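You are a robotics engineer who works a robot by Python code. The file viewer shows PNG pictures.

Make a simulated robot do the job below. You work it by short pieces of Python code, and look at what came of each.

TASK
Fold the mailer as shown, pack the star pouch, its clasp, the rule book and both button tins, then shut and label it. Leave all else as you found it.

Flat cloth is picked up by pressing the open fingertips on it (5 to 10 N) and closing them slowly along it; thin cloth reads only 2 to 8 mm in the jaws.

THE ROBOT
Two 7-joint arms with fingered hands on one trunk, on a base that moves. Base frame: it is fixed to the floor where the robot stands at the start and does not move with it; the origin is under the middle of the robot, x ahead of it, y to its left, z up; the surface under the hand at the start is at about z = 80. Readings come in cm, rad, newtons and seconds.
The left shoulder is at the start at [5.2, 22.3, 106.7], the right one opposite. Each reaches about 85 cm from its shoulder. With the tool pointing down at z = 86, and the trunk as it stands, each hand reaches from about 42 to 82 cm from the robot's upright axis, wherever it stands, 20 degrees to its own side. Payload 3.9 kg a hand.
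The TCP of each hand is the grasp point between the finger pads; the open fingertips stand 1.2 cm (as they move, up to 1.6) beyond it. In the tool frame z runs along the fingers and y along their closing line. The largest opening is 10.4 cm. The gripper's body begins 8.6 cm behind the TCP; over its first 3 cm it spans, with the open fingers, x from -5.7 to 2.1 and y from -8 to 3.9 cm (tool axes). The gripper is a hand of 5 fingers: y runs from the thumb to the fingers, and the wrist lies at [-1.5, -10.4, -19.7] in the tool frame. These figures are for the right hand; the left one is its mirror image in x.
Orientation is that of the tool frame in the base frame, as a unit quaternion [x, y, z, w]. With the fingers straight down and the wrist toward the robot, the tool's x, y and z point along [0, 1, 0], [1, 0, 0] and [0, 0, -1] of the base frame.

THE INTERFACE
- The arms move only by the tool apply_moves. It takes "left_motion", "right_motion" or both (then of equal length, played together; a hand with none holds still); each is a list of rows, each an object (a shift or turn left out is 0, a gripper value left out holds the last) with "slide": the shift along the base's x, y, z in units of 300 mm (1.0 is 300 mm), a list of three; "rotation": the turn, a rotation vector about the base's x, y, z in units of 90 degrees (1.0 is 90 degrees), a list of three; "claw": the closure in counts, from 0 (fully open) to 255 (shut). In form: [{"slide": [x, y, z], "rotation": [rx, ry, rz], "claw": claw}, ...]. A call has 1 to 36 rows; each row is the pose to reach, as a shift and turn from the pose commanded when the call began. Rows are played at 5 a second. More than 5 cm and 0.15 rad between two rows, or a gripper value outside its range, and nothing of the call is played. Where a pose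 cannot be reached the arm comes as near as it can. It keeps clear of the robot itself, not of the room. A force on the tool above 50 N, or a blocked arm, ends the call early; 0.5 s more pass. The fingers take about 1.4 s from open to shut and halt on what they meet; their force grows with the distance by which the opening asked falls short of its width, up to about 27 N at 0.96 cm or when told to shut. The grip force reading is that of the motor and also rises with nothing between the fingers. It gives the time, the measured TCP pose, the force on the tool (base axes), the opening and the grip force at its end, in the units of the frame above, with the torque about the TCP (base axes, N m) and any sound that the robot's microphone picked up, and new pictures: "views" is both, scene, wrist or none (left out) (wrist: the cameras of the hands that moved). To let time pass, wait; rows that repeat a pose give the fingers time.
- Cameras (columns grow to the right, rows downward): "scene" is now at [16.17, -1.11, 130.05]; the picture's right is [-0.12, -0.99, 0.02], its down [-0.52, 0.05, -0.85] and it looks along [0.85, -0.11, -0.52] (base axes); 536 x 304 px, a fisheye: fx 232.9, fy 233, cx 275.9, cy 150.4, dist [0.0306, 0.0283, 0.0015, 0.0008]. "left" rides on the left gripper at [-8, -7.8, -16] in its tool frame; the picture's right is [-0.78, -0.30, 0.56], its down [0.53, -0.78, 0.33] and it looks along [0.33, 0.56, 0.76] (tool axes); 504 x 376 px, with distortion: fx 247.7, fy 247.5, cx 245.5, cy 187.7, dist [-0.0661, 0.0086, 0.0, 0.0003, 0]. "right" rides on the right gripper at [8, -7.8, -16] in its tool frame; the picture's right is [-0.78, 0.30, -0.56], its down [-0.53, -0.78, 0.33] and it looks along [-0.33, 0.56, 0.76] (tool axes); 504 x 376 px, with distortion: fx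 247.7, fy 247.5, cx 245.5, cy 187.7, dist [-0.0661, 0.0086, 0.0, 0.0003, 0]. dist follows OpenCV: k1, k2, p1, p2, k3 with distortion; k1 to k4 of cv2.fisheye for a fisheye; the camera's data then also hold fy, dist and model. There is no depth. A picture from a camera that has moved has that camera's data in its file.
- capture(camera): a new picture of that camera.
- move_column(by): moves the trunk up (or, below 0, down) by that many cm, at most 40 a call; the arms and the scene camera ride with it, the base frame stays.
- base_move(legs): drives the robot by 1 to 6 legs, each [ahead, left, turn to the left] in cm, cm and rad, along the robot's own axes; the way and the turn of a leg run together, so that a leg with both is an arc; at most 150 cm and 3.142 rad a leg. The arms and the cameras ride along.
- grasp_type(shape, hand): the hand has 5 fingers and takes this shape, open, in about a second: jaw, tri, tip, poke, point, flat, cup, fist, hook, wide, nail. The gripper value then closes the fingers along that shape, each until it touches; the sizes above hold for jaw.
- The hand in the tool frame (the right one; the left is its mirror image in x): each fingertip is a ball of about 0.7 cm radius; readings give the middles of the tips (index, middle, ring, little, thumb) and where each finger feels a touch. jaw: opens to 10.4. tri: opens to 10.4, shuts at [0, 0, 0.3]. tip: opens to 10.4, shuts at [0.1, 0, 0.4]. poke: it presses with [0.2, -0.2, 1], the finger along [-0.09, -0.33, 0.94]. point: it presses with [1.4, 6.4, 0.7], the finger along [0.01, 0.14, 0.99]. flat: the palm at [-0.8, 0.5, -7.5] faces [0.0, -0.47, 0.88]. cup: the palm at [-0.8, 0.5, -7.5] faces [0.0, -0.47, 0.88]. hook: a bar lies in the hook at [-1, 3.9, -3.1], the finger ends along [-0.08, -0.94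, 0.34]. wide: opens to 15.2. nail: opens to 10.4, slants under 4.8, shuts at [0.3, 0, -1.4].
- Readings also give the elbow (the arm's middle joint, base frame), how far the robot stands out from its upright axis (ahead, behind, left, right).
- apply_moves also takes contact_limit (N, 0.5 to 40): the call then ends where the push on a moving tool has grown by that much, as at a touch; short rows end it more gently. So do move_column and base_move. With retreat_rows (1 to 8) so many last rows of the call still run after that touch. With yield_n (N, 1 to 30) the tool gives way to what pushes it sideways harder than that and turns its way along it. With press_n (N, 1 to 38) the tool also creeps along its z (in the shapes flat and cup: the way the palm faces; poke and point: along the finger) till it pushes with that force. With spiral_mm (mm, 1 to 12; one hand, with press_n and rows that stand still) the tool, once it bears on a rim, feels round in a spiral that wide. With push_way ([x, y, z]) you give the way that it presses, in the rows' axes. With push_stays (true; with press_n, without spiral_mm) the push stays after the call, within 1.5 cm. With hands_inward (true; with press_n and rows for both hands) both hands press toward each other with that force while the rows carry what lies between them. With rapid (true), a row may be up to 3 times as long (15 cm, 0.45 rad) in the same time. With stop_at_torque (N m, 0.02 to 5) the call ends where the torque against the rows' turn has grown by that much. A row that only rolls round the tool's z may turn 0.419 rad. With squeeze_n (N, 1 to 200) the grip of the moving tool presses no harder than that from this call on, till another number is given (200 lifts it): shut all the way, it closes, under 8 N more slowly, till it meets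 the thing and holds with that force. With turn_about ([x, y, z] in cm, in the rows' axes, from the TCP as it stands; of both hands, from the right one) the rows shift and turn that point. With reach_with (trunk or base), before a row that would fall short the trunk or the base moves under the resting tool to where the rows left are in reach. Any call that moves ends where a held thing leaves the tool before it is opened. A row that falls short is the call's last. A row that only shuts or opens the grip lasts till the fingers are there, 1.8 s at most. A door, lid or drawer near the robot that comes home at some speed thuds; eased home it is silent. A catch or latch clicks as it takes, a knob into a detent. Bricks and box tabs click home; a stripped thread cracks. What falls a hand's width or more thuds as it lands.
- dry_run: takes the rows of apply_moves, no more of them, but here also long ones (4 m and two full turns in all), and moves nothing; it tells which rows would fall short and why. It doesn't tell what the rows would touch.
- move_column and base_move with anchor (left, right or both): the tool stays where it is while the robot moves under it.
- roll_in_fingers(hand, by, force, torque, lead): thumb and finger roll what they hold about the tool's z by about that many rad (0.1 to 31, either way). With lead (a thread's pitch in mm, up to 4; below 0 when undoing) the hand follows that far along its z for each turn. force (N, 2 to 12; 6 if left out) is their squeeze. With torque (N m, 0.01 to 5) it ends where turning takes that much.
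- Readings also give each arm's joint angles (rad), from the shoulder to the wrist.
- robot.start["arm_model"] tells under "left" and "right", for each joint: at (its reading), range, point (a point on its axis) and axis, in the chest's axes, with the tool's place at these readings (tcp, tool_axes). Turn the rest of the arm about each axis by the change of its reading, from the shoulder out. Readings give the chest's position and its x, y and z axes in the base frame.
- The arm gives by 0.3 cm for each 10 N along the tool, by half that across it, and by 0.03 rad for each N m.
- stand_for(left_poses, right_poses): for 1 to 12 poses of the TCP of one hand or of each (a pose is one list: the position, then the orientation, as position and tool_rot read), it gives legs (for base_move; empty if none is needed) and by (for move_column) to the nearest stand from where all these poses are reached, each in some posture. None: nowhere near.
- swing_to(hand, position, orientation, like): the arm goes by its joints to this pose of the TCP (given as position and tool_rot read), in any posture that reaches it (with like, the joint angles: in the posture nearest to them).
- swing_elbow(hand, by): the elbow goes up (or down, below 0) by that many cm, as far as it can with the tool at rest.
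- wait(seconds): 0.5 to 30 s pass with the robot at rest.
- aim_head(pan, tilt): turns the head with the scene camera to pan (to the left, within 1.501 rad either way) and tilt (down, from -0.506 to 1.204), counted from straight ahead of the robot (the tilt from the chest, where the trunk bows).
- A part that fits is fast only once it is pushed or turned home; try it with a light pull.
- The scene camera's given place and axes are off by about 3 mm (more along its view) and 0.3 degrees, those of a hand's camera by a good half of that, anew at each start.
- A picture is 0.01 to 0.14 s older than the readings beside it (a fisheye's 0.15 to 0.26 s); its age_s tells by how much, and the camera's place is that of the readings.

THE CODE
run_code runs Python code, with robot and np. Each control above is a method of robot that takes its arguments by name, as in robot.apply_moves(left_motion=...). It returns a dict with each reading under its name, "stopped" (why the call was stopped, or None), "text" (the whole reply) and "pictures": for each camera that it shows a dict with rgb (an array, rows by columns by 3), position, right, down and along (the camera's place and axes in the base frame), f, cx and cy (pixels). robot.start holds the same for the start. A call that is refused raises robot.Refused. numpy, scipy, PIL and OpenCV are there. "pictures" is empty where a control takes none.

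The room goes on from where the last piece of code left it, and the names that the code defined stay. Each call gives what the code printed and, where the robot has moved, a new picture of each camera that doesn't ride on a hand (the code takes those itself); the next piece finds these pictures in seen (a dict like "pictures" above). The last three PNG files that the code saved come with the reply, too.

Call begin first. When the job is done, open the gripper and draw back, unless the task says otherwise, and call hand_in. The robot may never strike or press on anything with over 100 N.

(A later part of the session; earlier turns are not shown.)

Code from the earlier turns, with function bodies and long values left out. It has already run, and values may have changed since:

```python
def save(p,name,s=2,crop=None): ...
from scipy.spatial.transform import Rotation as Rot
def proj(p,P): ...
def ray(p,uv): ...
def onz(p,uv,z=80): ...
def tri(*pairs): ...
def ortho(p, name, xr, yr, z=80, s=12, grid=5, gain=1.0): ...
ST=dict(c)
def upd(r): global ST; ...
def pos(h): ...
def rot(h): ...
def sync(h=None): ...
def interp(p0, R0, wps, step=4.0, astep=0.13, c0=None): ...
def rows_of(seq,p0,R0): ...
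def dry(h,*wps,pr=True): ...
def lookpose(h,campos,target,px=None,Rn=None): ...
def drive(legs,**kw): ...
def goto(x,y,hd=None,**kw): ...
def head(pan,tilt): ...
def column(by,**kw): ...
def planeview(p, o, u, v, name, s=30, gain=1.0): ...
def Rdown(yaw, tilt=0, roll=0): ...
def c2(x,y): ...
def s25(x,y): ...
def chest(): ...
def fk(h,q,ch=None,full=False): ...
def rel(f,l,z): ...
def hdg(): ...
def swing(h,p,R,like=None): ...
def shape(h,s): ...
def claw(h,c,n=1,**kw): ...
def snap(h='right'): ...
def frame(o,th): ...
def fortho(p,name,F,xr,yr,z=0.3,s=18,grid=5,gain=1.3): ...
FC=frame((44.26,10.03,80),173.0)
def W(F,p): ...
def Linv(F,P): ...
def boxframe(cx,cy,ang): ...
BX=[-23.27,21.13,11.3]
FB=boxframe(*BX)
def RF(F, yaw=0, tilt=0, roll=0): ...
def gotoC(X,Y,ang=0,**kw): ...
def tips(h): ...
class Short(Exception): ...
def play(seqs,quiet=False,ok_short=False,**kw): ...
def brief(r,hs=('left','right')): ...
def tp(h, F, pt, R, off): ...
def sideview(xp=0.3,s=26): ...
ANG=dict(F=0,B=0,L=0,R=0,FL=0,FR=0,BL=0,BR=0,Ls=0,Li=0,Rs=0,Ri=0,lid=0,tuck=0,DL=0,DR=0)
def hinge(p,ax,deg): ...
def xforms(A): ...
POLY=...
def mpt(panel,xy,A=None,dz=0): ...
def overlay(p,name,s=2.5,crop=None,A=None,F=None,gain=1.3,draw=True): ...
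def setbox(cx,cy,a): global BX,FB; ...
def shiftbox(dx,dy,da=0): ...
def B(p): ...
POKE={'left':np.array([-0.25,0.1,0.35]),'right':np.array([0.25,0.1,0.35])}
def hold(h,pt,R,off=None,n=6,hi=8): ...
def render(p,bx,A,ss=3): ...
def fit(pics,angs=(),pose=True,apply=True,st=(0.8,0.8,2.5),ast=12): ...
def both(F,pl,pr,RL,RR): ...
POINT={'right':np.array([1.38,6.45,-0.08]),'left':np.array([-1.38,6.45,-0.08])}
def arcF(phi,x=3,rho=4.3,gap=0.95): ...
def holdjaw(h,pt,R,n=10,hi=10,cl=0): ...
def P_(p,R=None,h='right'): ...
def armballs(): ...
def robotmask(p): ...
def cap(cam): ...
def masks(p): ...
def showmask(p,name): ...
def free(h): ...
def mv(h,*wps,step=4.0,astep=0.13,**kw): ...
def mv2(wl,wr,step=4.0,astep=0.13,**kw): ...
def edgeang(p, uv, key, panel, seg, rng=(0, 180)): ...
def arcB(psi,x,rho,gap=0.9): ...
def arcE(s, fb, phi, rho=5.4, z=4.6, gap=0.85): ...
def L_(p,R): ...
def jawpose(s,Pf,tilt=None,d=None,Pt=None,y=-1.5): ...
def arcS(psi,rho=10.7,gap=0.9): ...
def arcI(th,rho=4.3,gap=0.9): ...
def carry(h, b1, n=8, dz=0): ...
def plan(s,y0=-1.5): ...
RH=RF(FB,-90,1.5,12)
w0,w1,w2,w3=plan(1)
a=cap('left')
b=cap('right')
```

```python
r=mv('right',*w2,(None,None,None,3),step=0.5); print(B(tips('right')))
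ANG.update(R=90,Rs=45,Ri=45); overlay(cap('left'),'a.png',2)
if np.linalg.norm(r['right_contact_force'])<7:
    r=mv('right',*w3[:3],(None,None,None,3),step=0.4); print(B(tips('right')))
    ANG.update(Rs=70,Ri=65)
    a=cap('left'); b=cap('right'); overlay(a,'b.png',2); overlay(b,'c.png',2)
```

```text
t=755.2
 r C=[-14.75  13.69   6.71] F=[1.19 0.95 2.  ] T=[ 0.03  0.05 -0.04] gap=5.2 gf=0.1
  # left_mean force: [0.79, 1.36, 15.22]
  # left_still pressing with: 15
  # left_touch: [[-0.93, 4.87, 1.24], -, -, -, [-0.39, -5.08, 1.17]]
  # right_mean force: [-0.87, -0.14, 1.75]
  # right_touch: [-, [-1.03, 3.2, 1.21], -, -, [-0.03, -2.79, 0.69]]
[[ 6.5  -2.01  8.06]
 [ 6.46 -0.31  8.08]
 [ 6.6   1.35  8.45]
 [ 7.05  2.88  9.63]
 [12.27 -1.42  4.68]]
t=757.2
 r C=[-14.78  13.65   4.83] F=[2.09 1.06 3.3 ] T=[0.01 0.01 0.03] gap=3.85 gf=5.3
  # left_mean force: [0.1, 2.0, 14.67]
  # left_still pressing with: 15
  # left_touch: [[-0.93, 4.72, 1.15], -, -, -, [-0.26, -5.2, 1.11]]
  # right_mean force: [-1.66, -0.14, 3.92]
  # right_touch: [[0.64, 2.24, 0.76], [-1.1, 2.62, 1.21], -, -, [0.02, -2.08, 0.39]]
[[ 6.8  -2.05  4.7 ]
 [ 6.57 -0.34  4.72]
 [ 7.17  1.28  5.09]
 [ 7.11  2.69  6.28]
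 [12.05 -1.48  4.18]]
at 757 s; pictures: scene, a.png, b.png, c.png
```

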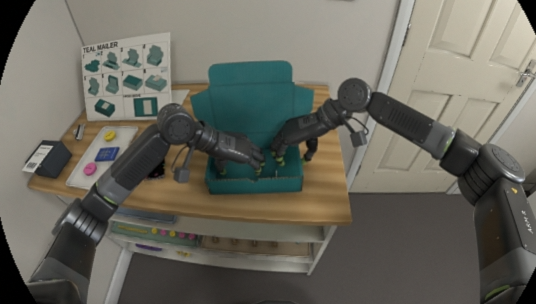

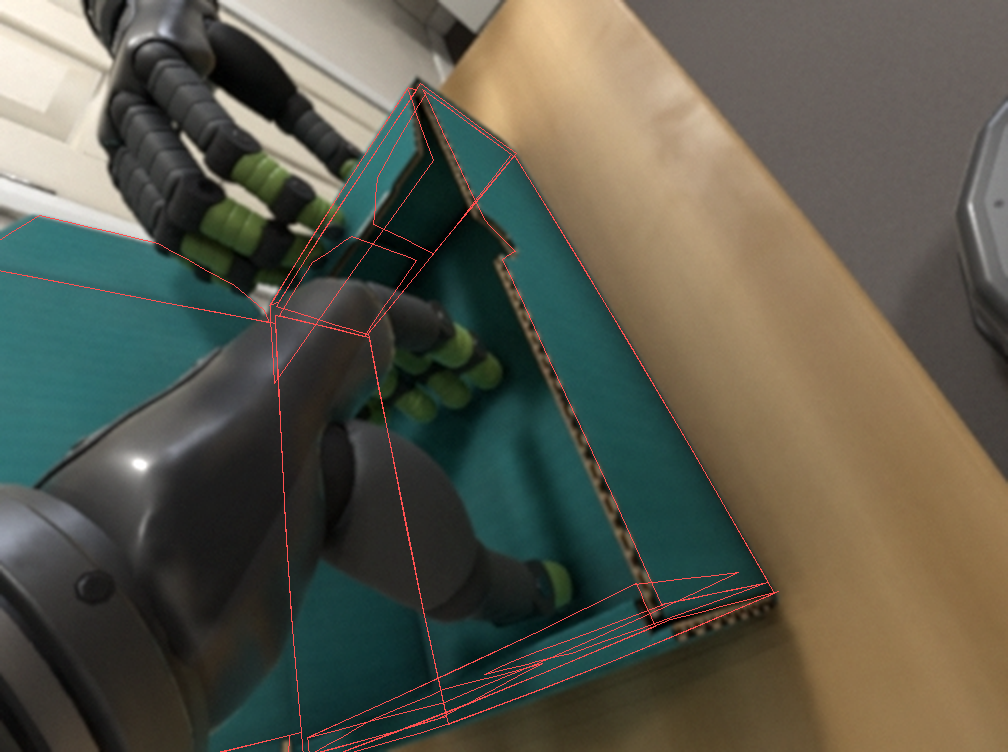

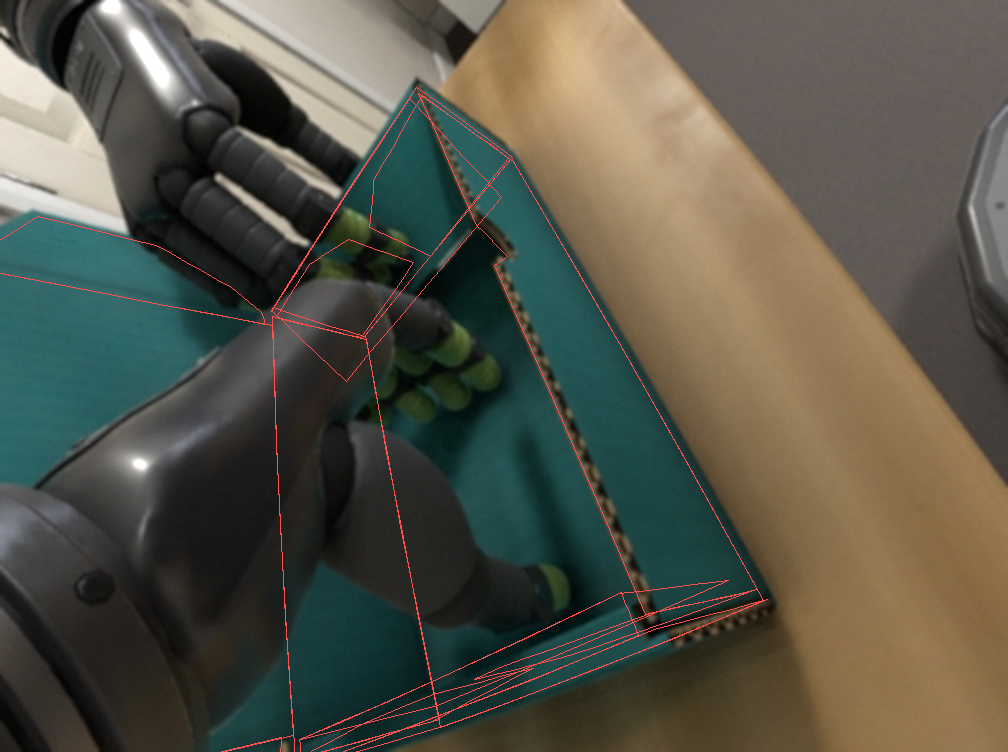

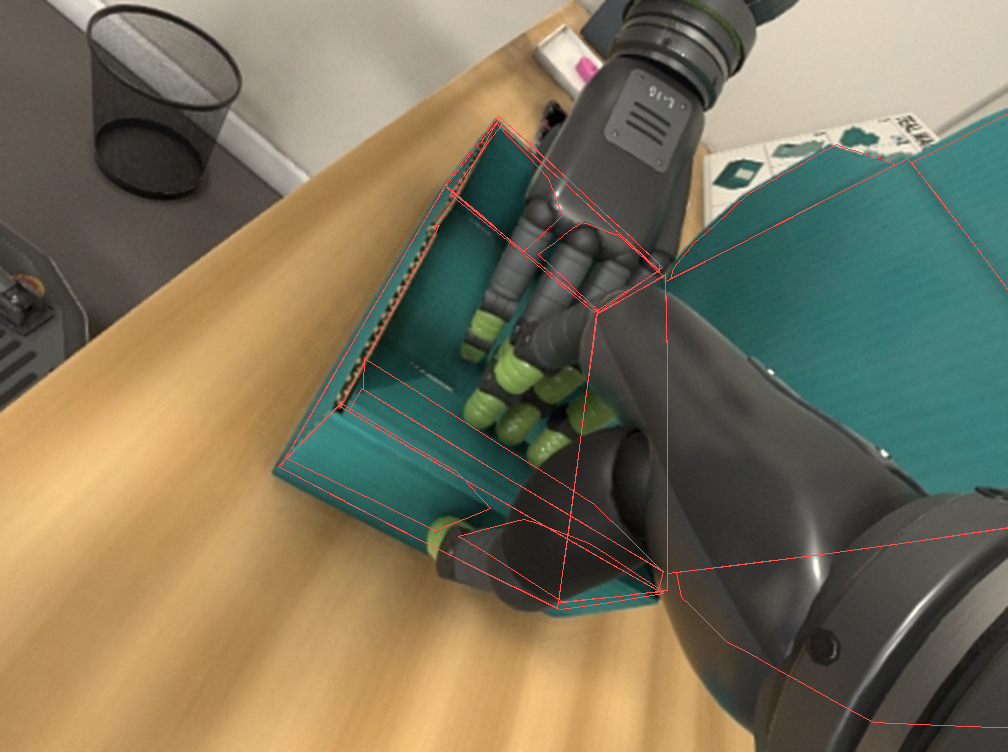

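```python
r=mv('right',*w3[3:],(None,None,None,3),step=0.4); print(B(tips('right'))[[0,1,4]])
R=RF(FB,90,0)
for x,z,c in ((10.55,3.0,228),(10.75,3.0,255),(10.85,3.2,255),(10.85,3.4,255),(10.85,3.6,255)):
    r=mv('right',(W(FB,(x,-1.5,z)),R,c),(None,None,None,4),step=0.2); print(B(tips('right'))[[0,1,4]])
    if 'click' in r['text'] or r['right_finger_gap']<1.25 or r['right_contact_force'][2]<-3: break
ANG.update(Rs=90,Ri=90)
overlay(cap('left'),'a.png',6,crop=(150,30,290,170),draw=False,gain=2.0);
```

```text
t=759.0
 r C=[-13.96  13.86   3.39] F=[ 1.28 -0.55  2.  ] T=[-0.03 -0.02 -0.01] gap=2.77 gf=9.4
  # left_mean force: [-0.15, 2.72, 14.61]
  # left_still pressing with: 15
  # left_touch: [[-0.9, 4.81, 1.09], -, -, -, [-0.36, -5.1, 1.01]]
  # right_mean force: [0.5, -0.15, 3.24]
  # right_touch: [[0.62, 1.41, 0.62], [-1.08, 1.38, 0.62], -, -, [0.02, -1.32, 0.23]]
[[ 8.38 -1.92  3.  ]
 [ 8.23 -0.2   3.07]
 [12.16 -1.34  3.21]]
t=760.8
 r C=[-13.75  13.89   3.27] F=[ 5.49 -1.24  5.5 ] T=[0.   0.06 0.  ] gap=1.94 gf=23.9
  # left_mean force: [0.05, 2.2, 14.3]
  # left_still pressing with: 15
  # left_touch: [[-0.88, 4.79, 1.12], -, -, -, [-0.25, -4.99, 1.05]]
  # right_mean force: [-2.5, 0.87, 5.89]
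  # right_touch: [[0.59, 1.11, 0.54], [-1.19, 1.14, 0.51], [-2.76, 1.03, 0.11], -, [-0.06, -1.0, 0.22]]
[[ 8.96 -1.96  2.96]
 [ 8.84 -0.23  3.04]
 [11.96 -1.35  3.01]]
t=762.0
 r C=[-13.68  13.83   3.37] F=[1.86 0.43 5.9 ] T=[-0.01  0.05  0.04] gap=1.83 gf=26.5
  # left_mean force: [0.09, 2.92, 14.55]
  # left_still pressing with: 15
  # left_touch: [[-0.93, 4.8, 1.11], -, -, -, [-0.3, -5.1, 1.02]]
  # right_mean force: [-1.92, -1.25, 5.21]
  # right_touch: [[0.59, 1.13, 0.42], [-1.05, 1.08, 0.54], [-2.84, 0.97, 0.15], -, [-0.02, -0.86, 0.19]]
[[ 9.03 -2.03  3.07]
 [ 8.91 -0.29  3.15]
 [11.85 -1.41  3.1 ]]
t=763.2
 r C=[-13.4   13.83   3.35] F=[0.24 0.53 2.  ] T=[0.03 0.03 0.08] gap=1.79 gf=27.3
  # left_mean force: [-0.39, 3.06, 14.43]
  # left_still pressing with: 15
  # left_touch: [[-0.93, 4.79, 1.09], -, -, -, [-0.26, -5.14, 0.92]]
  # right_mean force: [0.47, 0.21, 1.78]
  # right_touch: [[0.57, 1.11, 0.32], [-1.19, 1.01, 0.4], [-2.66, 1.02, 0.09], -, [0.04, -0.8, 0.21]]
[[ 9.31 -2.06  3.05]
 [ 9.28 -0.31  3.06]
 [12.07 -1.47  3.14]]
t=764.7
 r C=[-13.39  13.83   3.36] F=[ 3.67 -0.36  0.4 ] T=[-0.05 -0.02  0.06] gap=1.38 gf=27.0
  # left_mean force: [0.33, 3.06, 15.24]
  # left_still pressing with: 15
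  # left_touch: [[-0.91, 4.79, 1.11], -, -, -, [-0.26, -5.2, 0.98]]
  # right_mean force: [-1.24, 0.47, -0.02]
  # right_touch: [[0.38, 0.86, 0.43], [-1.17, 0.83, 0.28], [-2.74, 0.69, -0.14], -, [-0.02, -0.63, 0.24]]
[[ 9.61 -1.83  3.02]
 [ 9.45 -0.22  3.14]
 [12.03 -1.32  3.14]]
t=765.8
 r C=[-13.36  13.96   3.37] F=[1.44 1.39 0.1 ] T=[ 0.   -0.01  0.09] gap=0.89 gf=26.9
  # left_mean force: [1.31, 2.64, 15.2]
  # left_still pressing with: 15
  # left_touch: [[-0.94, 4.75, 1.05], -, -, -, [-0.33, -5.26, 1.0]]
  # right_mean force: [-2.91, -1.12, -0.02]
  # right_touch: [[0.63, 0.49, 0.33], [-1.12, 0.47, 0.16], [-2.72, 0.52, -0.11], [-4.28, 0.49, -1.29], [0.02, -0.39, 0.18]]
[[ 9.88 -1.96  3.06]
 [ 9.87 -0.19  3.14]
 [11.75 -1.33  3.22]]
at 766 s; pictures: scene, a.png
```

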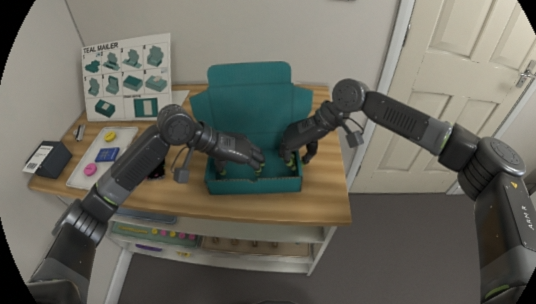

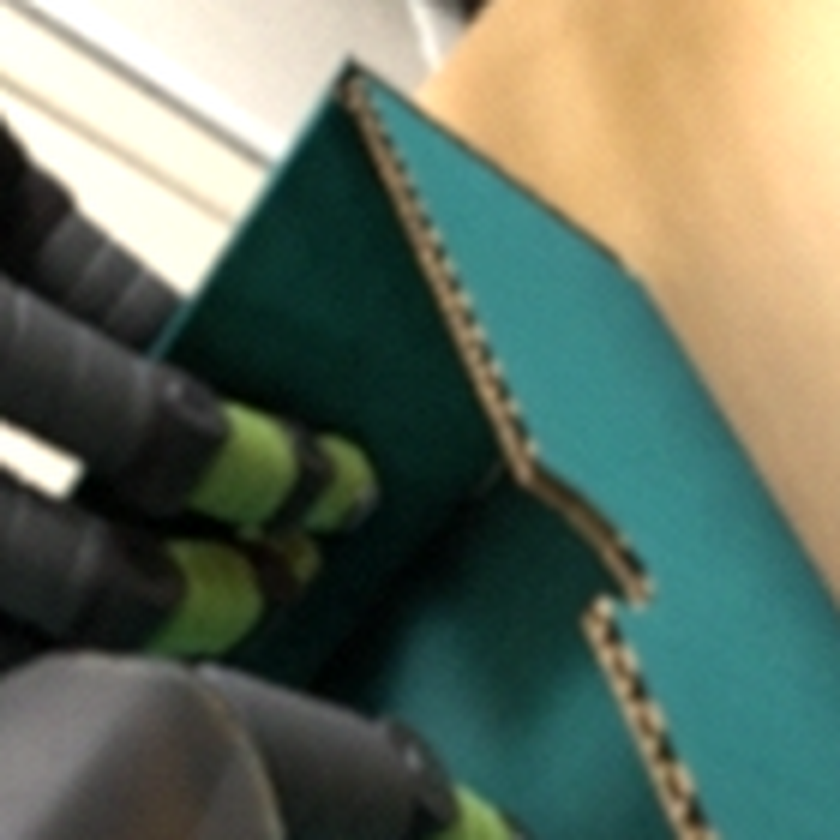

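```python
sync('right')
r=mv('right',(pos('right')+FB[1]@[0.2,0,-0.3],None,255),(None,None,None,4),step=0.1)
r=mv('right',(None,None,215,4)); print(B(tips('right'))[[0,1,4]])
overlay(cap('left'),'a.png',6,crop=(150,30,290,170),draw=False,gain=2.0);
```

```text
t=767.7
 r C=[-13.28  13.96   3.43] F=[-0.74  1.92 -0.1 ] T=[ 0.04 -0.01  0.05] gap=0.85 gf=26.6
  # left_mean force: [0.11, 2.48, 14.9]
  # left_still pressing with: 15
  # left_touch: [[-0.83, 4.71, 1.1], -, -, -, [-0.25, -5.17, 0.94]]
  # right_mean force: [-0.54, -2.12, 0.1]
  # right_touch: [[0.6, 0.49, 0.33], [-1.09, 0.56, 0.31], [-2.7, 0.47, -0.09], [-4.37, 0.48, -1.07], [0.01, -0.46, 0.22]]
t=769.9
 r C=[-13.29  13.8    3.41] F=[ 0.11 -0.09 -0.5 ] T=[ 0.    0.   -0.03] gap=1.55 gf=0.0
  # left_mean force: [0.23, 2.14, 14.86]
  # left_still pressing with: 15
  # left_touch: [[-0.84, 4.82, 1.12], -, -, -, [-0.29, -5.24, 0.97]]
  # right_mean force: [0.21, -0.53, -0.32]
  # heard: click, click
[[ 9.42 -2.13  2.97]
 [ 9.47 -0.37  3.03]
 [12.45 -1.45  3.15]]
at 770 s; pictures: scene, a.png
```

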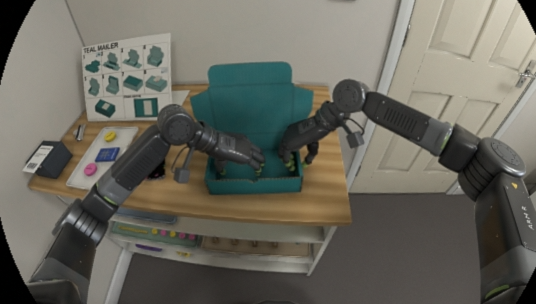

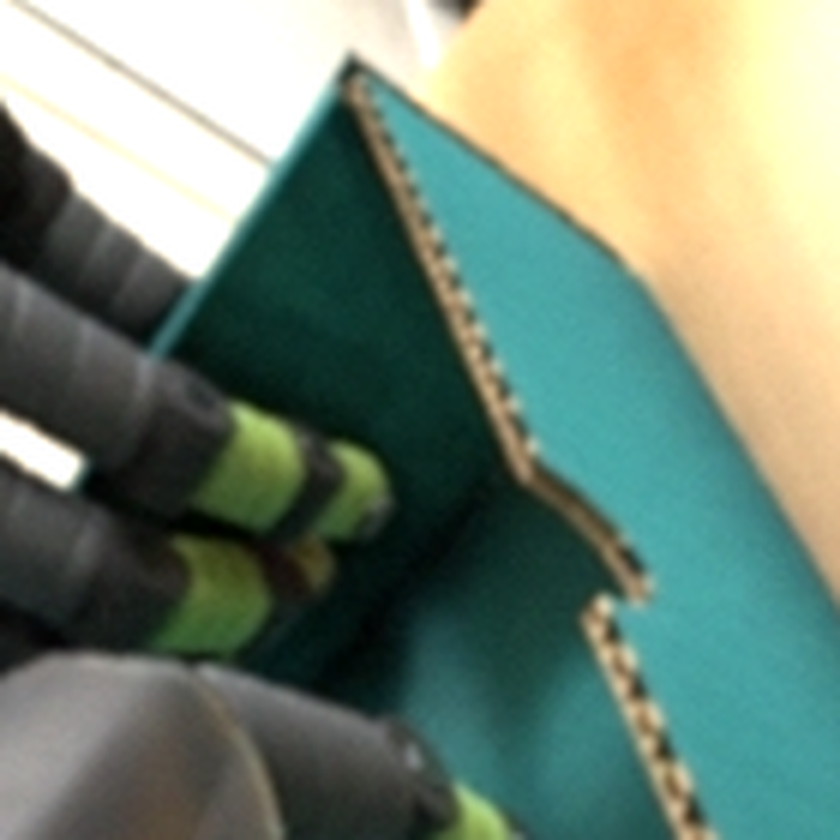

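```python
r=mv('right',(None,None,150,2),quiet=True)
mv('right',(pos('right')+[0,0,9],None),(W(FB,(21,-2,17)),RF(FB,70,15)),step=2,quiet=True)
ANG.update(R=90,Rs=90,Ri=90,DR=3,F=88)
a=cap('left'); b=cap('right'); fit([a,b],['B','lid','DR']); overlay(a,'a.png',2,draw=False); overlay(b,'b.png',2)
def lidpt(x,y,z):
    # point near the tuck crease: y = behind (+) / before (-) the lid plane, z = along the lid above the crease
    return mpt('lid',(x,28.0+z),dz=-y)
def sidepose(Pi,phi,d,x=7.0):
    T=xforms(ANG)['lid']; up=T[:3,1]; back=-T[:3,2]; a=np.radians(phi)
    ty=back*np.cos(a)+up*np.sin(a); tz=np.array([-1.,0,0]); tx=np.cross(ty,tz)
    R=Rot.from_matrix(FB[1]@np.array([tx,ty,tz]).T)
    return (W(FB,lidpt(x,*Pi))-R.apply([0.6,d/2,0.35]),R,float(np.clip((11.8-d)/10.3*255,0,255)))
def arcT(dl,rho=4.1,gap=0.85):
    a=np.radians(dl); return (-rho*np.sin(a)+gap*np.cos(a),rho*np.cos(a)+gap*np.sin(a))
def tuckplan():
    t0=[sidepose((1.9,3.9),48,6.4,x=20),sidepose((1.9,3.9),48,6.4,x=7.2)]
    t1=[]
    for dl,Pt in ((0,(-0.9,-1.3)),(15,(-0.85,-1.3)),(30,(-0.85,-1.3)),(45,(-0.85,-1.3)),(60,(-0.85,-1.4)),(75,(-0.9,-2.2)),(90,(-1.1,-3.3)),(104,(-1.2,-4.3))):
        Pi=np.array(arcT(dl)); v=Pi-np.array(Pt); L=np.linalg.norm(v)
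        phi=np.degrees(np.arctan2(v[1],v[0])-np.arcsin(0.6/L)); t1.append(sidepose(Pi,phi,np.sqrt(L*L-0.36),x=7.2))
    return t0,t1
t0,t1=tuckplan(); print(lidpt(0,0,0),[np.round(w[2]) for w in t1]); dry('right',*t0,*t1);
```

```text
fit [-24.47  14.16   5.73] {'B': np.float64(85.3), 'lid': np.float64(-0.9), 'DR': np.float64(-5.8)} cost 6702 -> 5886
[ 0.    9.32 20.76] [np.float64(152.0), np.float64(156.0), np.float64(162.0), np.float64(169.0), np.float64(175.0), np.float64(170.0), np.float64(166.0), np.float64(167.0)]
right 13 rows: right hand would fall short: row 10, 11, 12, 13 (row 10: the arm is stretched; short by 0.2 cm and 0.087 rad; the last pose is in reach with the trunk moved by -10.0 cm; with reach_with the robot looks for a place from which the rows are in reach)
right fingertips at the last pose, as now bent (base frame): [[59.5, -11.9, 101.2], [59.4, -13.5, 101.9], [59.1, -14.9, 102.6], [57.8, -16.2, 103.5], [59.3, -14.9, 96.2]]
at 774 s; pictures: scene, a.png, b.png
```

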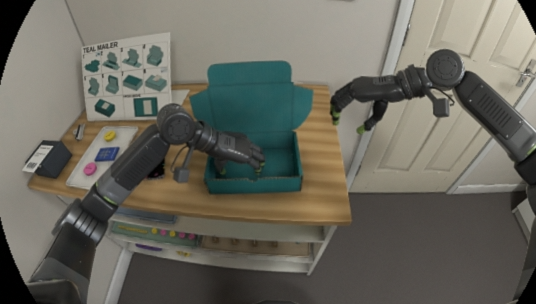

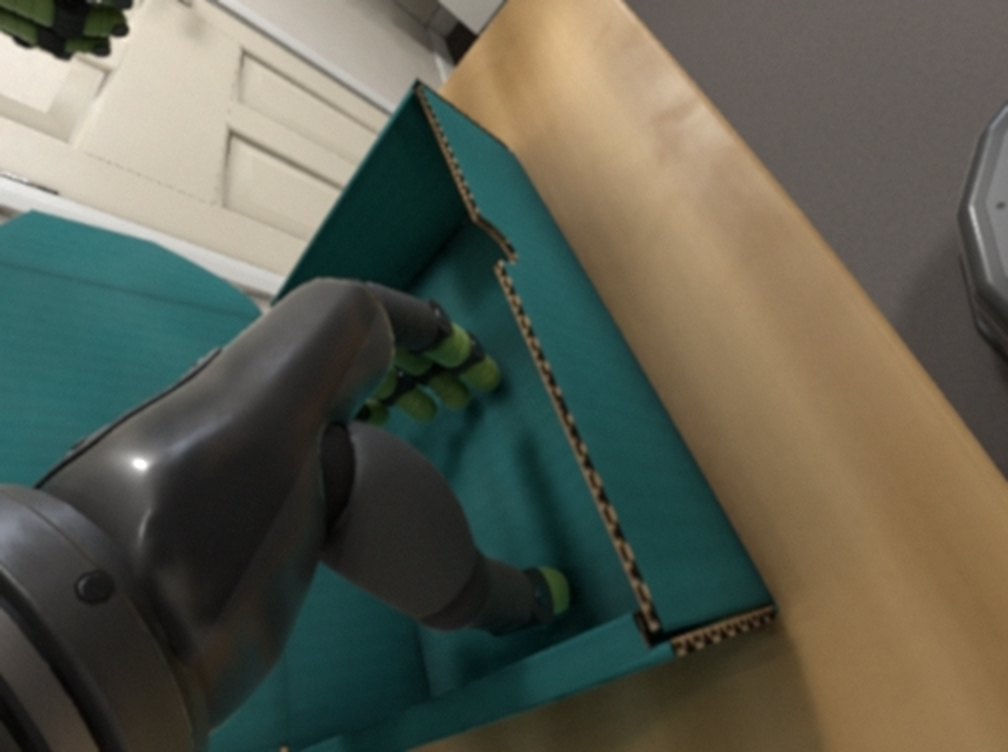

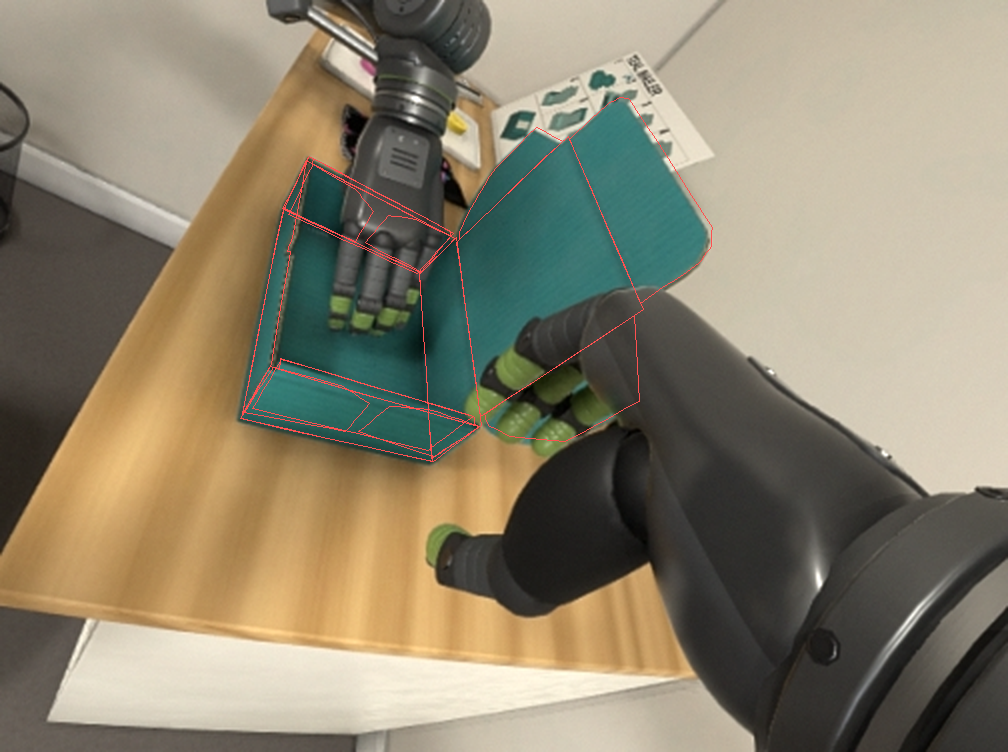

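```python
gotoC(-14,-33,anchor='left')
a=cap('left'); b=cap('right'); fit([a,b],['B','lid'])
t0,t1=tuckplan(); d=dry('right',*t0,*t1)
if 'every row' in d['text']:
    mv('right',t0[0],quiet=True); print(B(tips('right')),Linv(FC,ST['right_elbow']))
    b=cap('right'); fit([cap('left'),b],['B','lid']); overlay(b,'a.png',2)
```

```text
base [61.92, 41.35, -1.692] None
fit [-24.54  14.22   5.77] {'B': np.float64(86.0), 'lid': np.float64(-1.9)} cost 6121 -> 5909
right 13 rows: every row is in reach
right fingertips at the last pose, as now bent (base frame): [[59.7, -12.1, 101.2], [59.6, -13.7, 101.9], [59.3, -15.1, 102.6], [58.0, -16.5, 103.5], [59.5, -15.0, 96.2]]
[[19.95 11.63 24.39]
 [19.92 12.77 23.14]
 [20.15 14.07 21.87]
 [21.51 15.21 20.89]
 [20.11  7.31 19.59]] [22.13 -7.18  7.16]
fit [-24.72  14.18   5.72] {'B': np.float64(86.7), 'lid': np.float64(-2.1)} cost 5292 -> 4883
at 778 s; pictures: scene, a.png
```

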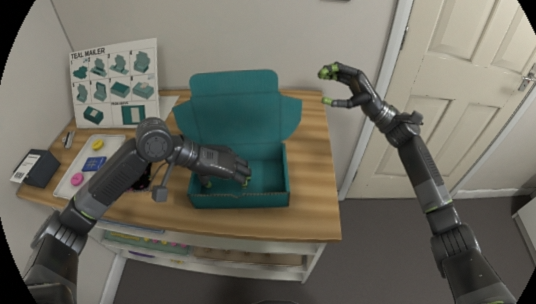

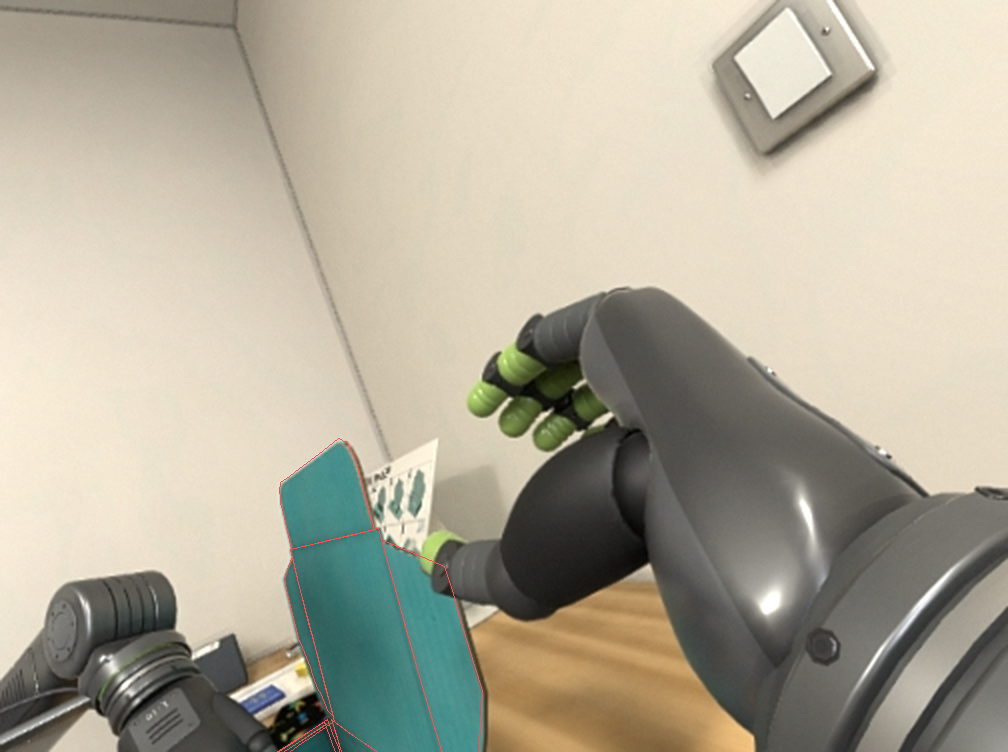

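```python
t0,t1=tuckplan()
r=mv('right',t0[1],step=1.5); print(B(tips('right'))[[0,4]])
r=mv('right',*t1[:5],(None,None,None,3),step=0.5,astep=0.06); print(B(tips('right'))[[0,4]])
A0=dict(ANG); ANG['tuck']=55
b=cap('right'); bx,A=fit([cap('left'),b],['lid','tuck'],pose=False,apply=False); overlay(b,'a.png',2,A=A); overlay(cap('scene'),'b.png',crop='auto',draw=False);
```

```text
t=781.1
 r C=[-18.18  24.4   21.74] F=[ 0.51 -0.04  0.1 ] T=[-0.01  0.02  0.01] gap=4.83 gf=0.1
  # left_still pressing with: 15
  # left_touch: [[-0.9, 4.8, 1.11], -, -, -, [-0.21, -5.13, 1.05]]
[[ 7.15 11.37 24.35]
 [ 7.26  7.08 19.51]]
t=786.2
 r C=[-17.96  22.39  22.03] F=[-0.33 -3.06  3.6 ] T=[-0.35 -0.07 -0.26] gap=2.9 gf=1.2
  # left_mean force: [-1.06, 0.73, 14.39]
  # left_still pressing with: 15
  # left_touch: [[-0.94, 4.89, 1.12], -, -, -, [-0.17, -5.16, 1.0]]
  # right_mean force: [0.97, 2.45, 3.43]
  # right_touch: [[0.85, 2.12, 0.35], -, -, -, [-0.37, -3.35, -2.91]]
[[ 7.17  6.44 24.09]
 [ 7.27  7.52 20.05]]
fit [-24.72  14.18   5.72] {'lid': np.float64(-4.6), 'tuck': np.float64(63.4)} cost 7453 -> 6839
at 786 s; pictures: scene, a.png, b.png
```

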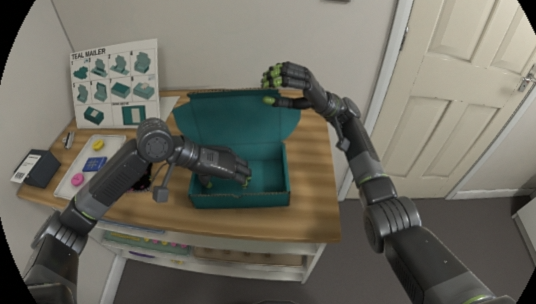

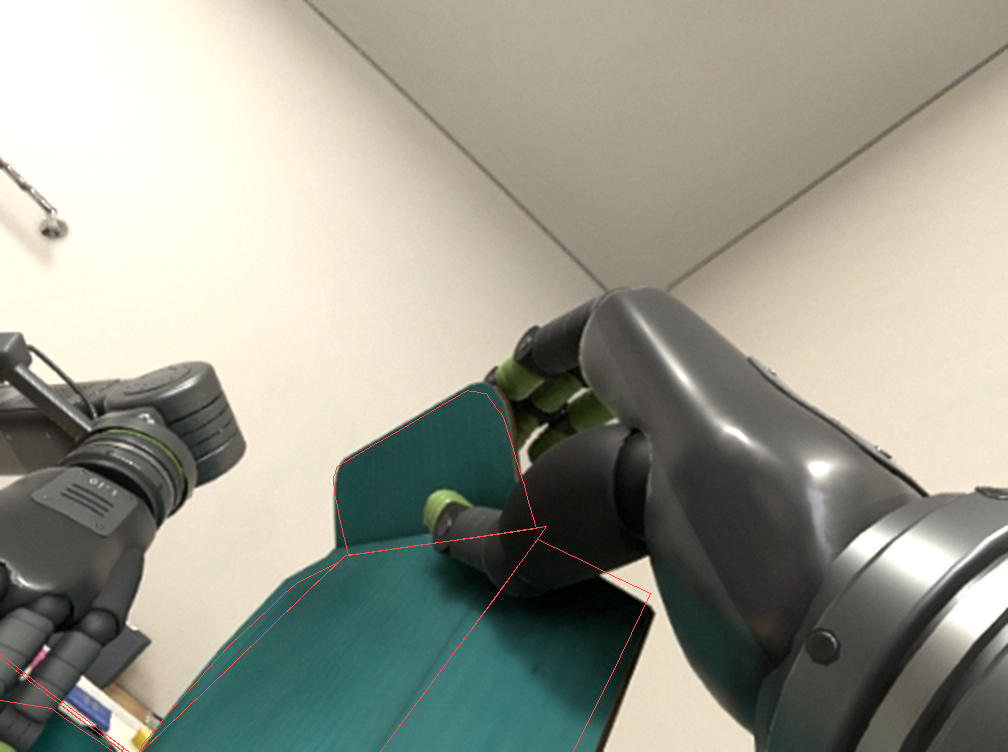

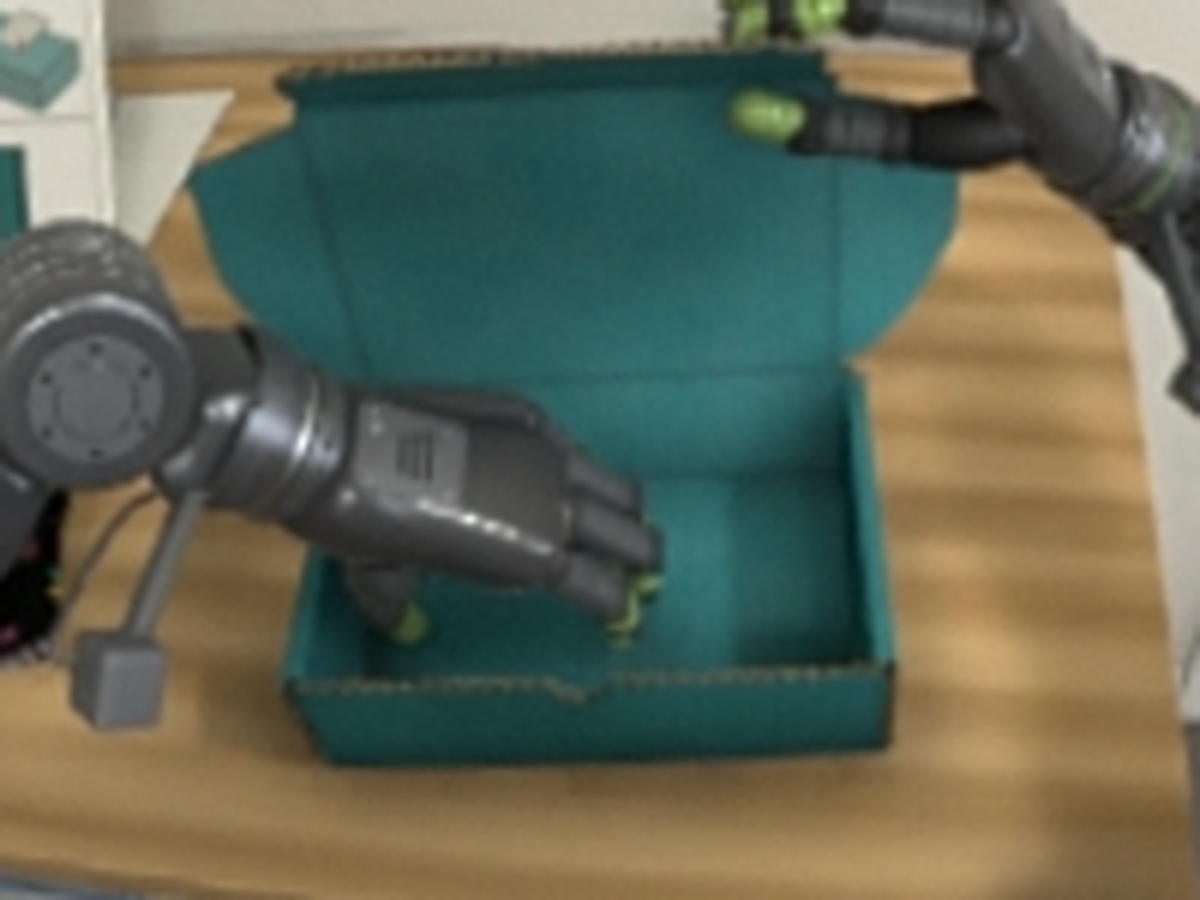

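```python
r=mv('right',*t1[5:],(None,None,None,3),step=0.5,astep=0.06); print(B(tips('right'))[[0,4]])
ANG['tuck']=100
b=cap('right'); bx,A=fit([cap('left'),b,cap('scene')],['lid','tuck'],pose=False,apply=False); overlay(b,'a.png',2,A=A); overlay(cap('scene'),'b.png',crop='auto',draw=False);
```

```text
t=788.9
 r C=[-17.91  21.39  19.26] F=[ 0.51 -0.84  4.7 ] T=[-0.02  0.02  0.03] gap=3.55 gf=0.1
  # left_mean force: [-0.58, 1.34, 14.62]
  # left_still pressing with: 15
  # left_touch: [[-0.92, 4.9, 1.09], -, -, -, [-0.22, -5.2, 0.96]]
  # right_mean force: [-0.22, 0.96, 4.23]
  # right_touch: [[0.81, 2.28, 0.47], -, -, -, -]
[[ 7.08  4.82 21.53]
 [ 7.1   7.51 16.93]]
fit [-24.72  14.18   5.72] {'lid': np.float64(-3.8), 'tuck': np.float64(94.6)} cost 8936 -> 8253
at 790 s; pictures: scene, a.png, b.png
```

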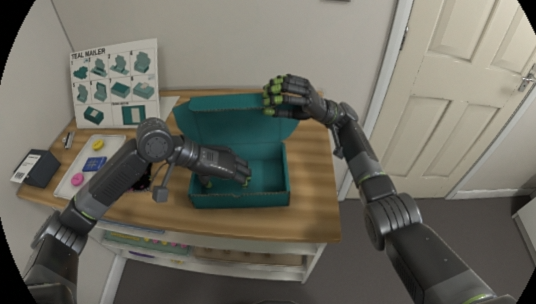

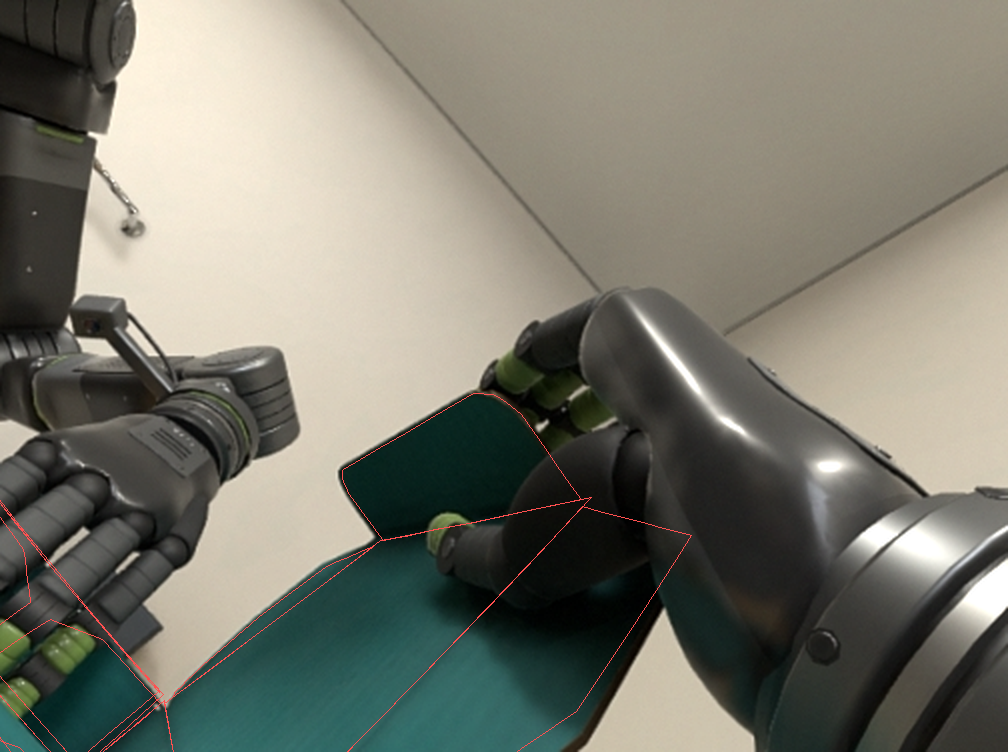

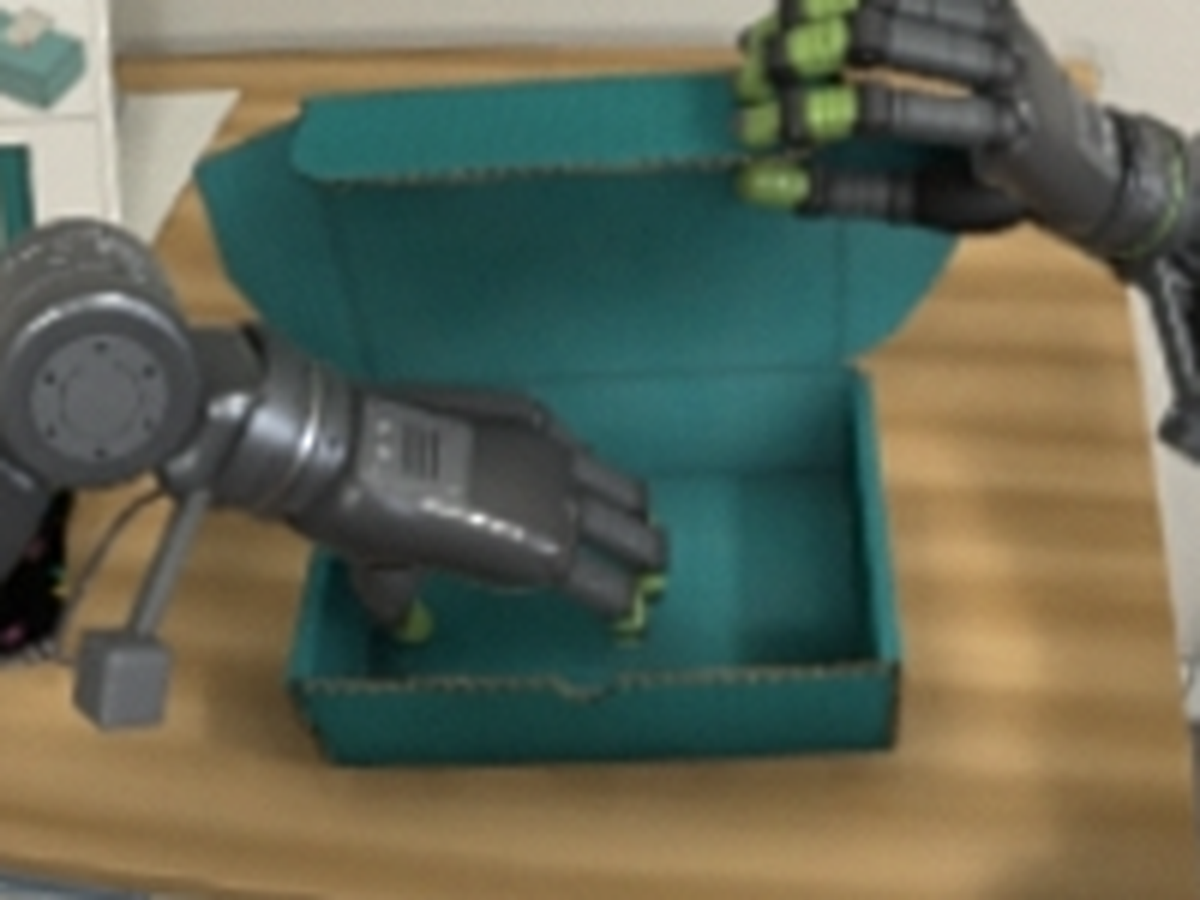

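```python
import inspect
print(BX, ANG)
p=cap('scene'); save(p,'s.png',2)
```

```text
[np.float64(-24.71916868816733), np.float64(14.17895018412266), np.float64(5.71719433118738)] {'F': 88, 'B': np.float64(86.6964847410386), 'L': 90, 'R': 90, 'FL': 93, 'FR': 92, 'BL': 93, 'BR': 92, 'Ls': 90, 'Li': 90, 'Rs': 90, 'Ri': 90, 'lid': np.float64(-2.1358898693055974), 'tuck': 100, 'DL': 0, 'DR': np.float64(-5.829649304724034)}
at 790 s; pictures: s.png
```

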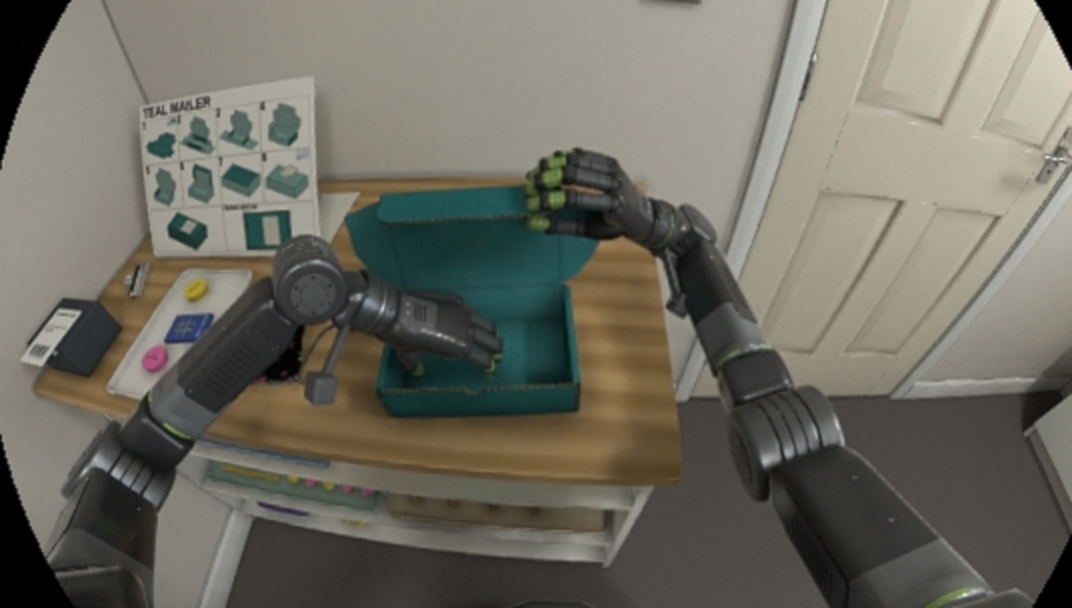

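```python
print(POINT, POKE, POLY)
print(Linv(FB,tips('right')))
pl=cap('left'); pr=cap('right')
overlay(pl,'l.png',2); overlay(pr,'r.png',2)
```

```text
{'right': array([ 1.38,  6.45, -0.08]), 'left': array([-1.38,  6.45, -0.08])} {'left': array([-0.25,  0.1 ,  0.35]), 'right': array([0.25, 0.1 , 0.35])} {'base': [(-11.3, -7.4), (11.3, -7.4), (11.3, 7.4), (-11.3, 7.4)], 'F': [(-11, -7.4), (11, -7.4), (11, -13.5), (1, -13.5), (0, -12.5), (-1, -13.5), (-11, -13.5)], 'B': [(-11, 7.4), (11, 7.4), (11, 13.5), (-11, 13.5)], 'lid': [(-10.25, 13.5), (10.25, 13.5), (10.25, 28), (-10.25, 28)], 'tuck': [(-9.7, 28), (9.7, 28), (9.7, 32), (9.1, 33.1), (8, 33.6), (-8, 33.6), (-9.1, 33.1), (-9.7, 32)], 'L': [(-11.3, -7.5), (-17.5, -7.5), (-17.5, 7.5), (-11.3, 7.5)], 'Ls': [(-17.5, -7.15), (-18.3, -7.15), (-18.3, 7.15), (-17.5, 7.15)], 'Li': [(-18.3, -7.1), (-24.2, -6.9), (-24.2, 6.9), (-18.3, 7.1)], 'FL': [(-11, -7.75), (-18, -7.75), (-18, -11.8), (-15.6, -13.0), (-11, -13.3)], 'BL': [(-11, 7.75), (-18, 7.75), (-18, 11.8), (-15.6, 13.0), (-11, 13.3)], 'DL': [(-10.25, 13.9), (-11.3, 14.1), (-13, 15.8), (-15.4, 20), (-15.4, 25.6), (-10.25, 27.4)], 'R': [(11.3, -7.5), (17.5, -7.5), (17.5, 7.5), (11.3, 7.5)], 'Rs': [(17.5, -7.15), (18.3, -7.15), (18.3, 7.15), (17.5, 7.15)], 'Ri': [(18.3, -7.1), (24.2, -6.9), (24.2, 6.9), (18.3, 7.1)], 'FR': [(11, -7.75), (18, -7.75), (18, -11.8), (15.6, -13.0), (11, -13.3)], 'BR': [(11, 7.75), (18, 7.75), (18, 11.8), (15.6, 13.0), (11, 13.3)], 'DR': [(10.25, 13.9), (11.3, 14.1), (13, 15.8), (15.4, 20), (15.4, 25.6), (10.25, 27.4)]}
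[[ 7.08  4.82 21.53]
 [ 7.14  6.54 21.98]
 [ 7.44  7.98 22.8 ]
 [ 8.68  9.25 23.49]
 [ 7.1   7.51 16.93]]
at 790 s; pictures: l.png, r.png
```

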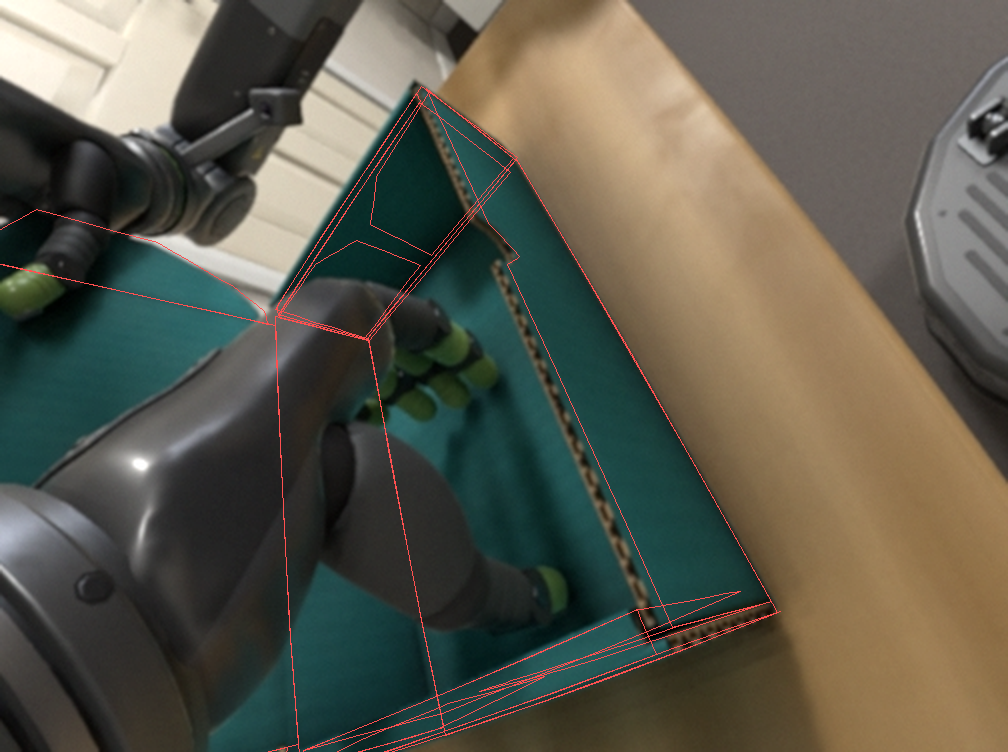

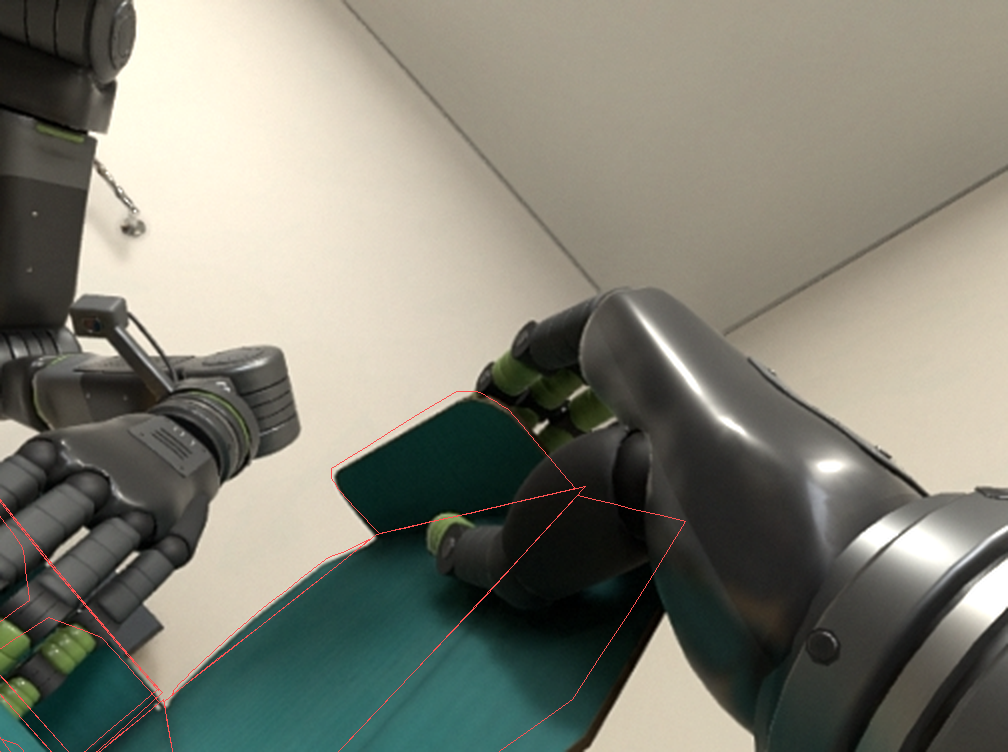

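```python
ps=cap('scene')
print(edgeang(pr,(400/2,436/2),'tuck','tuck',((-8,33.6),(8,33.6))))
print(edgeang(pr,(455/2,404/2),'tuck','tuck',((-8,33.6),(8,33.6))))
overlay(ps,'s.png',6,crop=(160,60,330,170))
overlay(pr,'r.png',5,crop=(150,170,330,300))
```

```text
(np.float64(0.14651269836696018), np.float64(59.5))
(np.float64(0.12686406159886854), np.float64(60.0))
at 790 s; pictures: s.png, r.png
```

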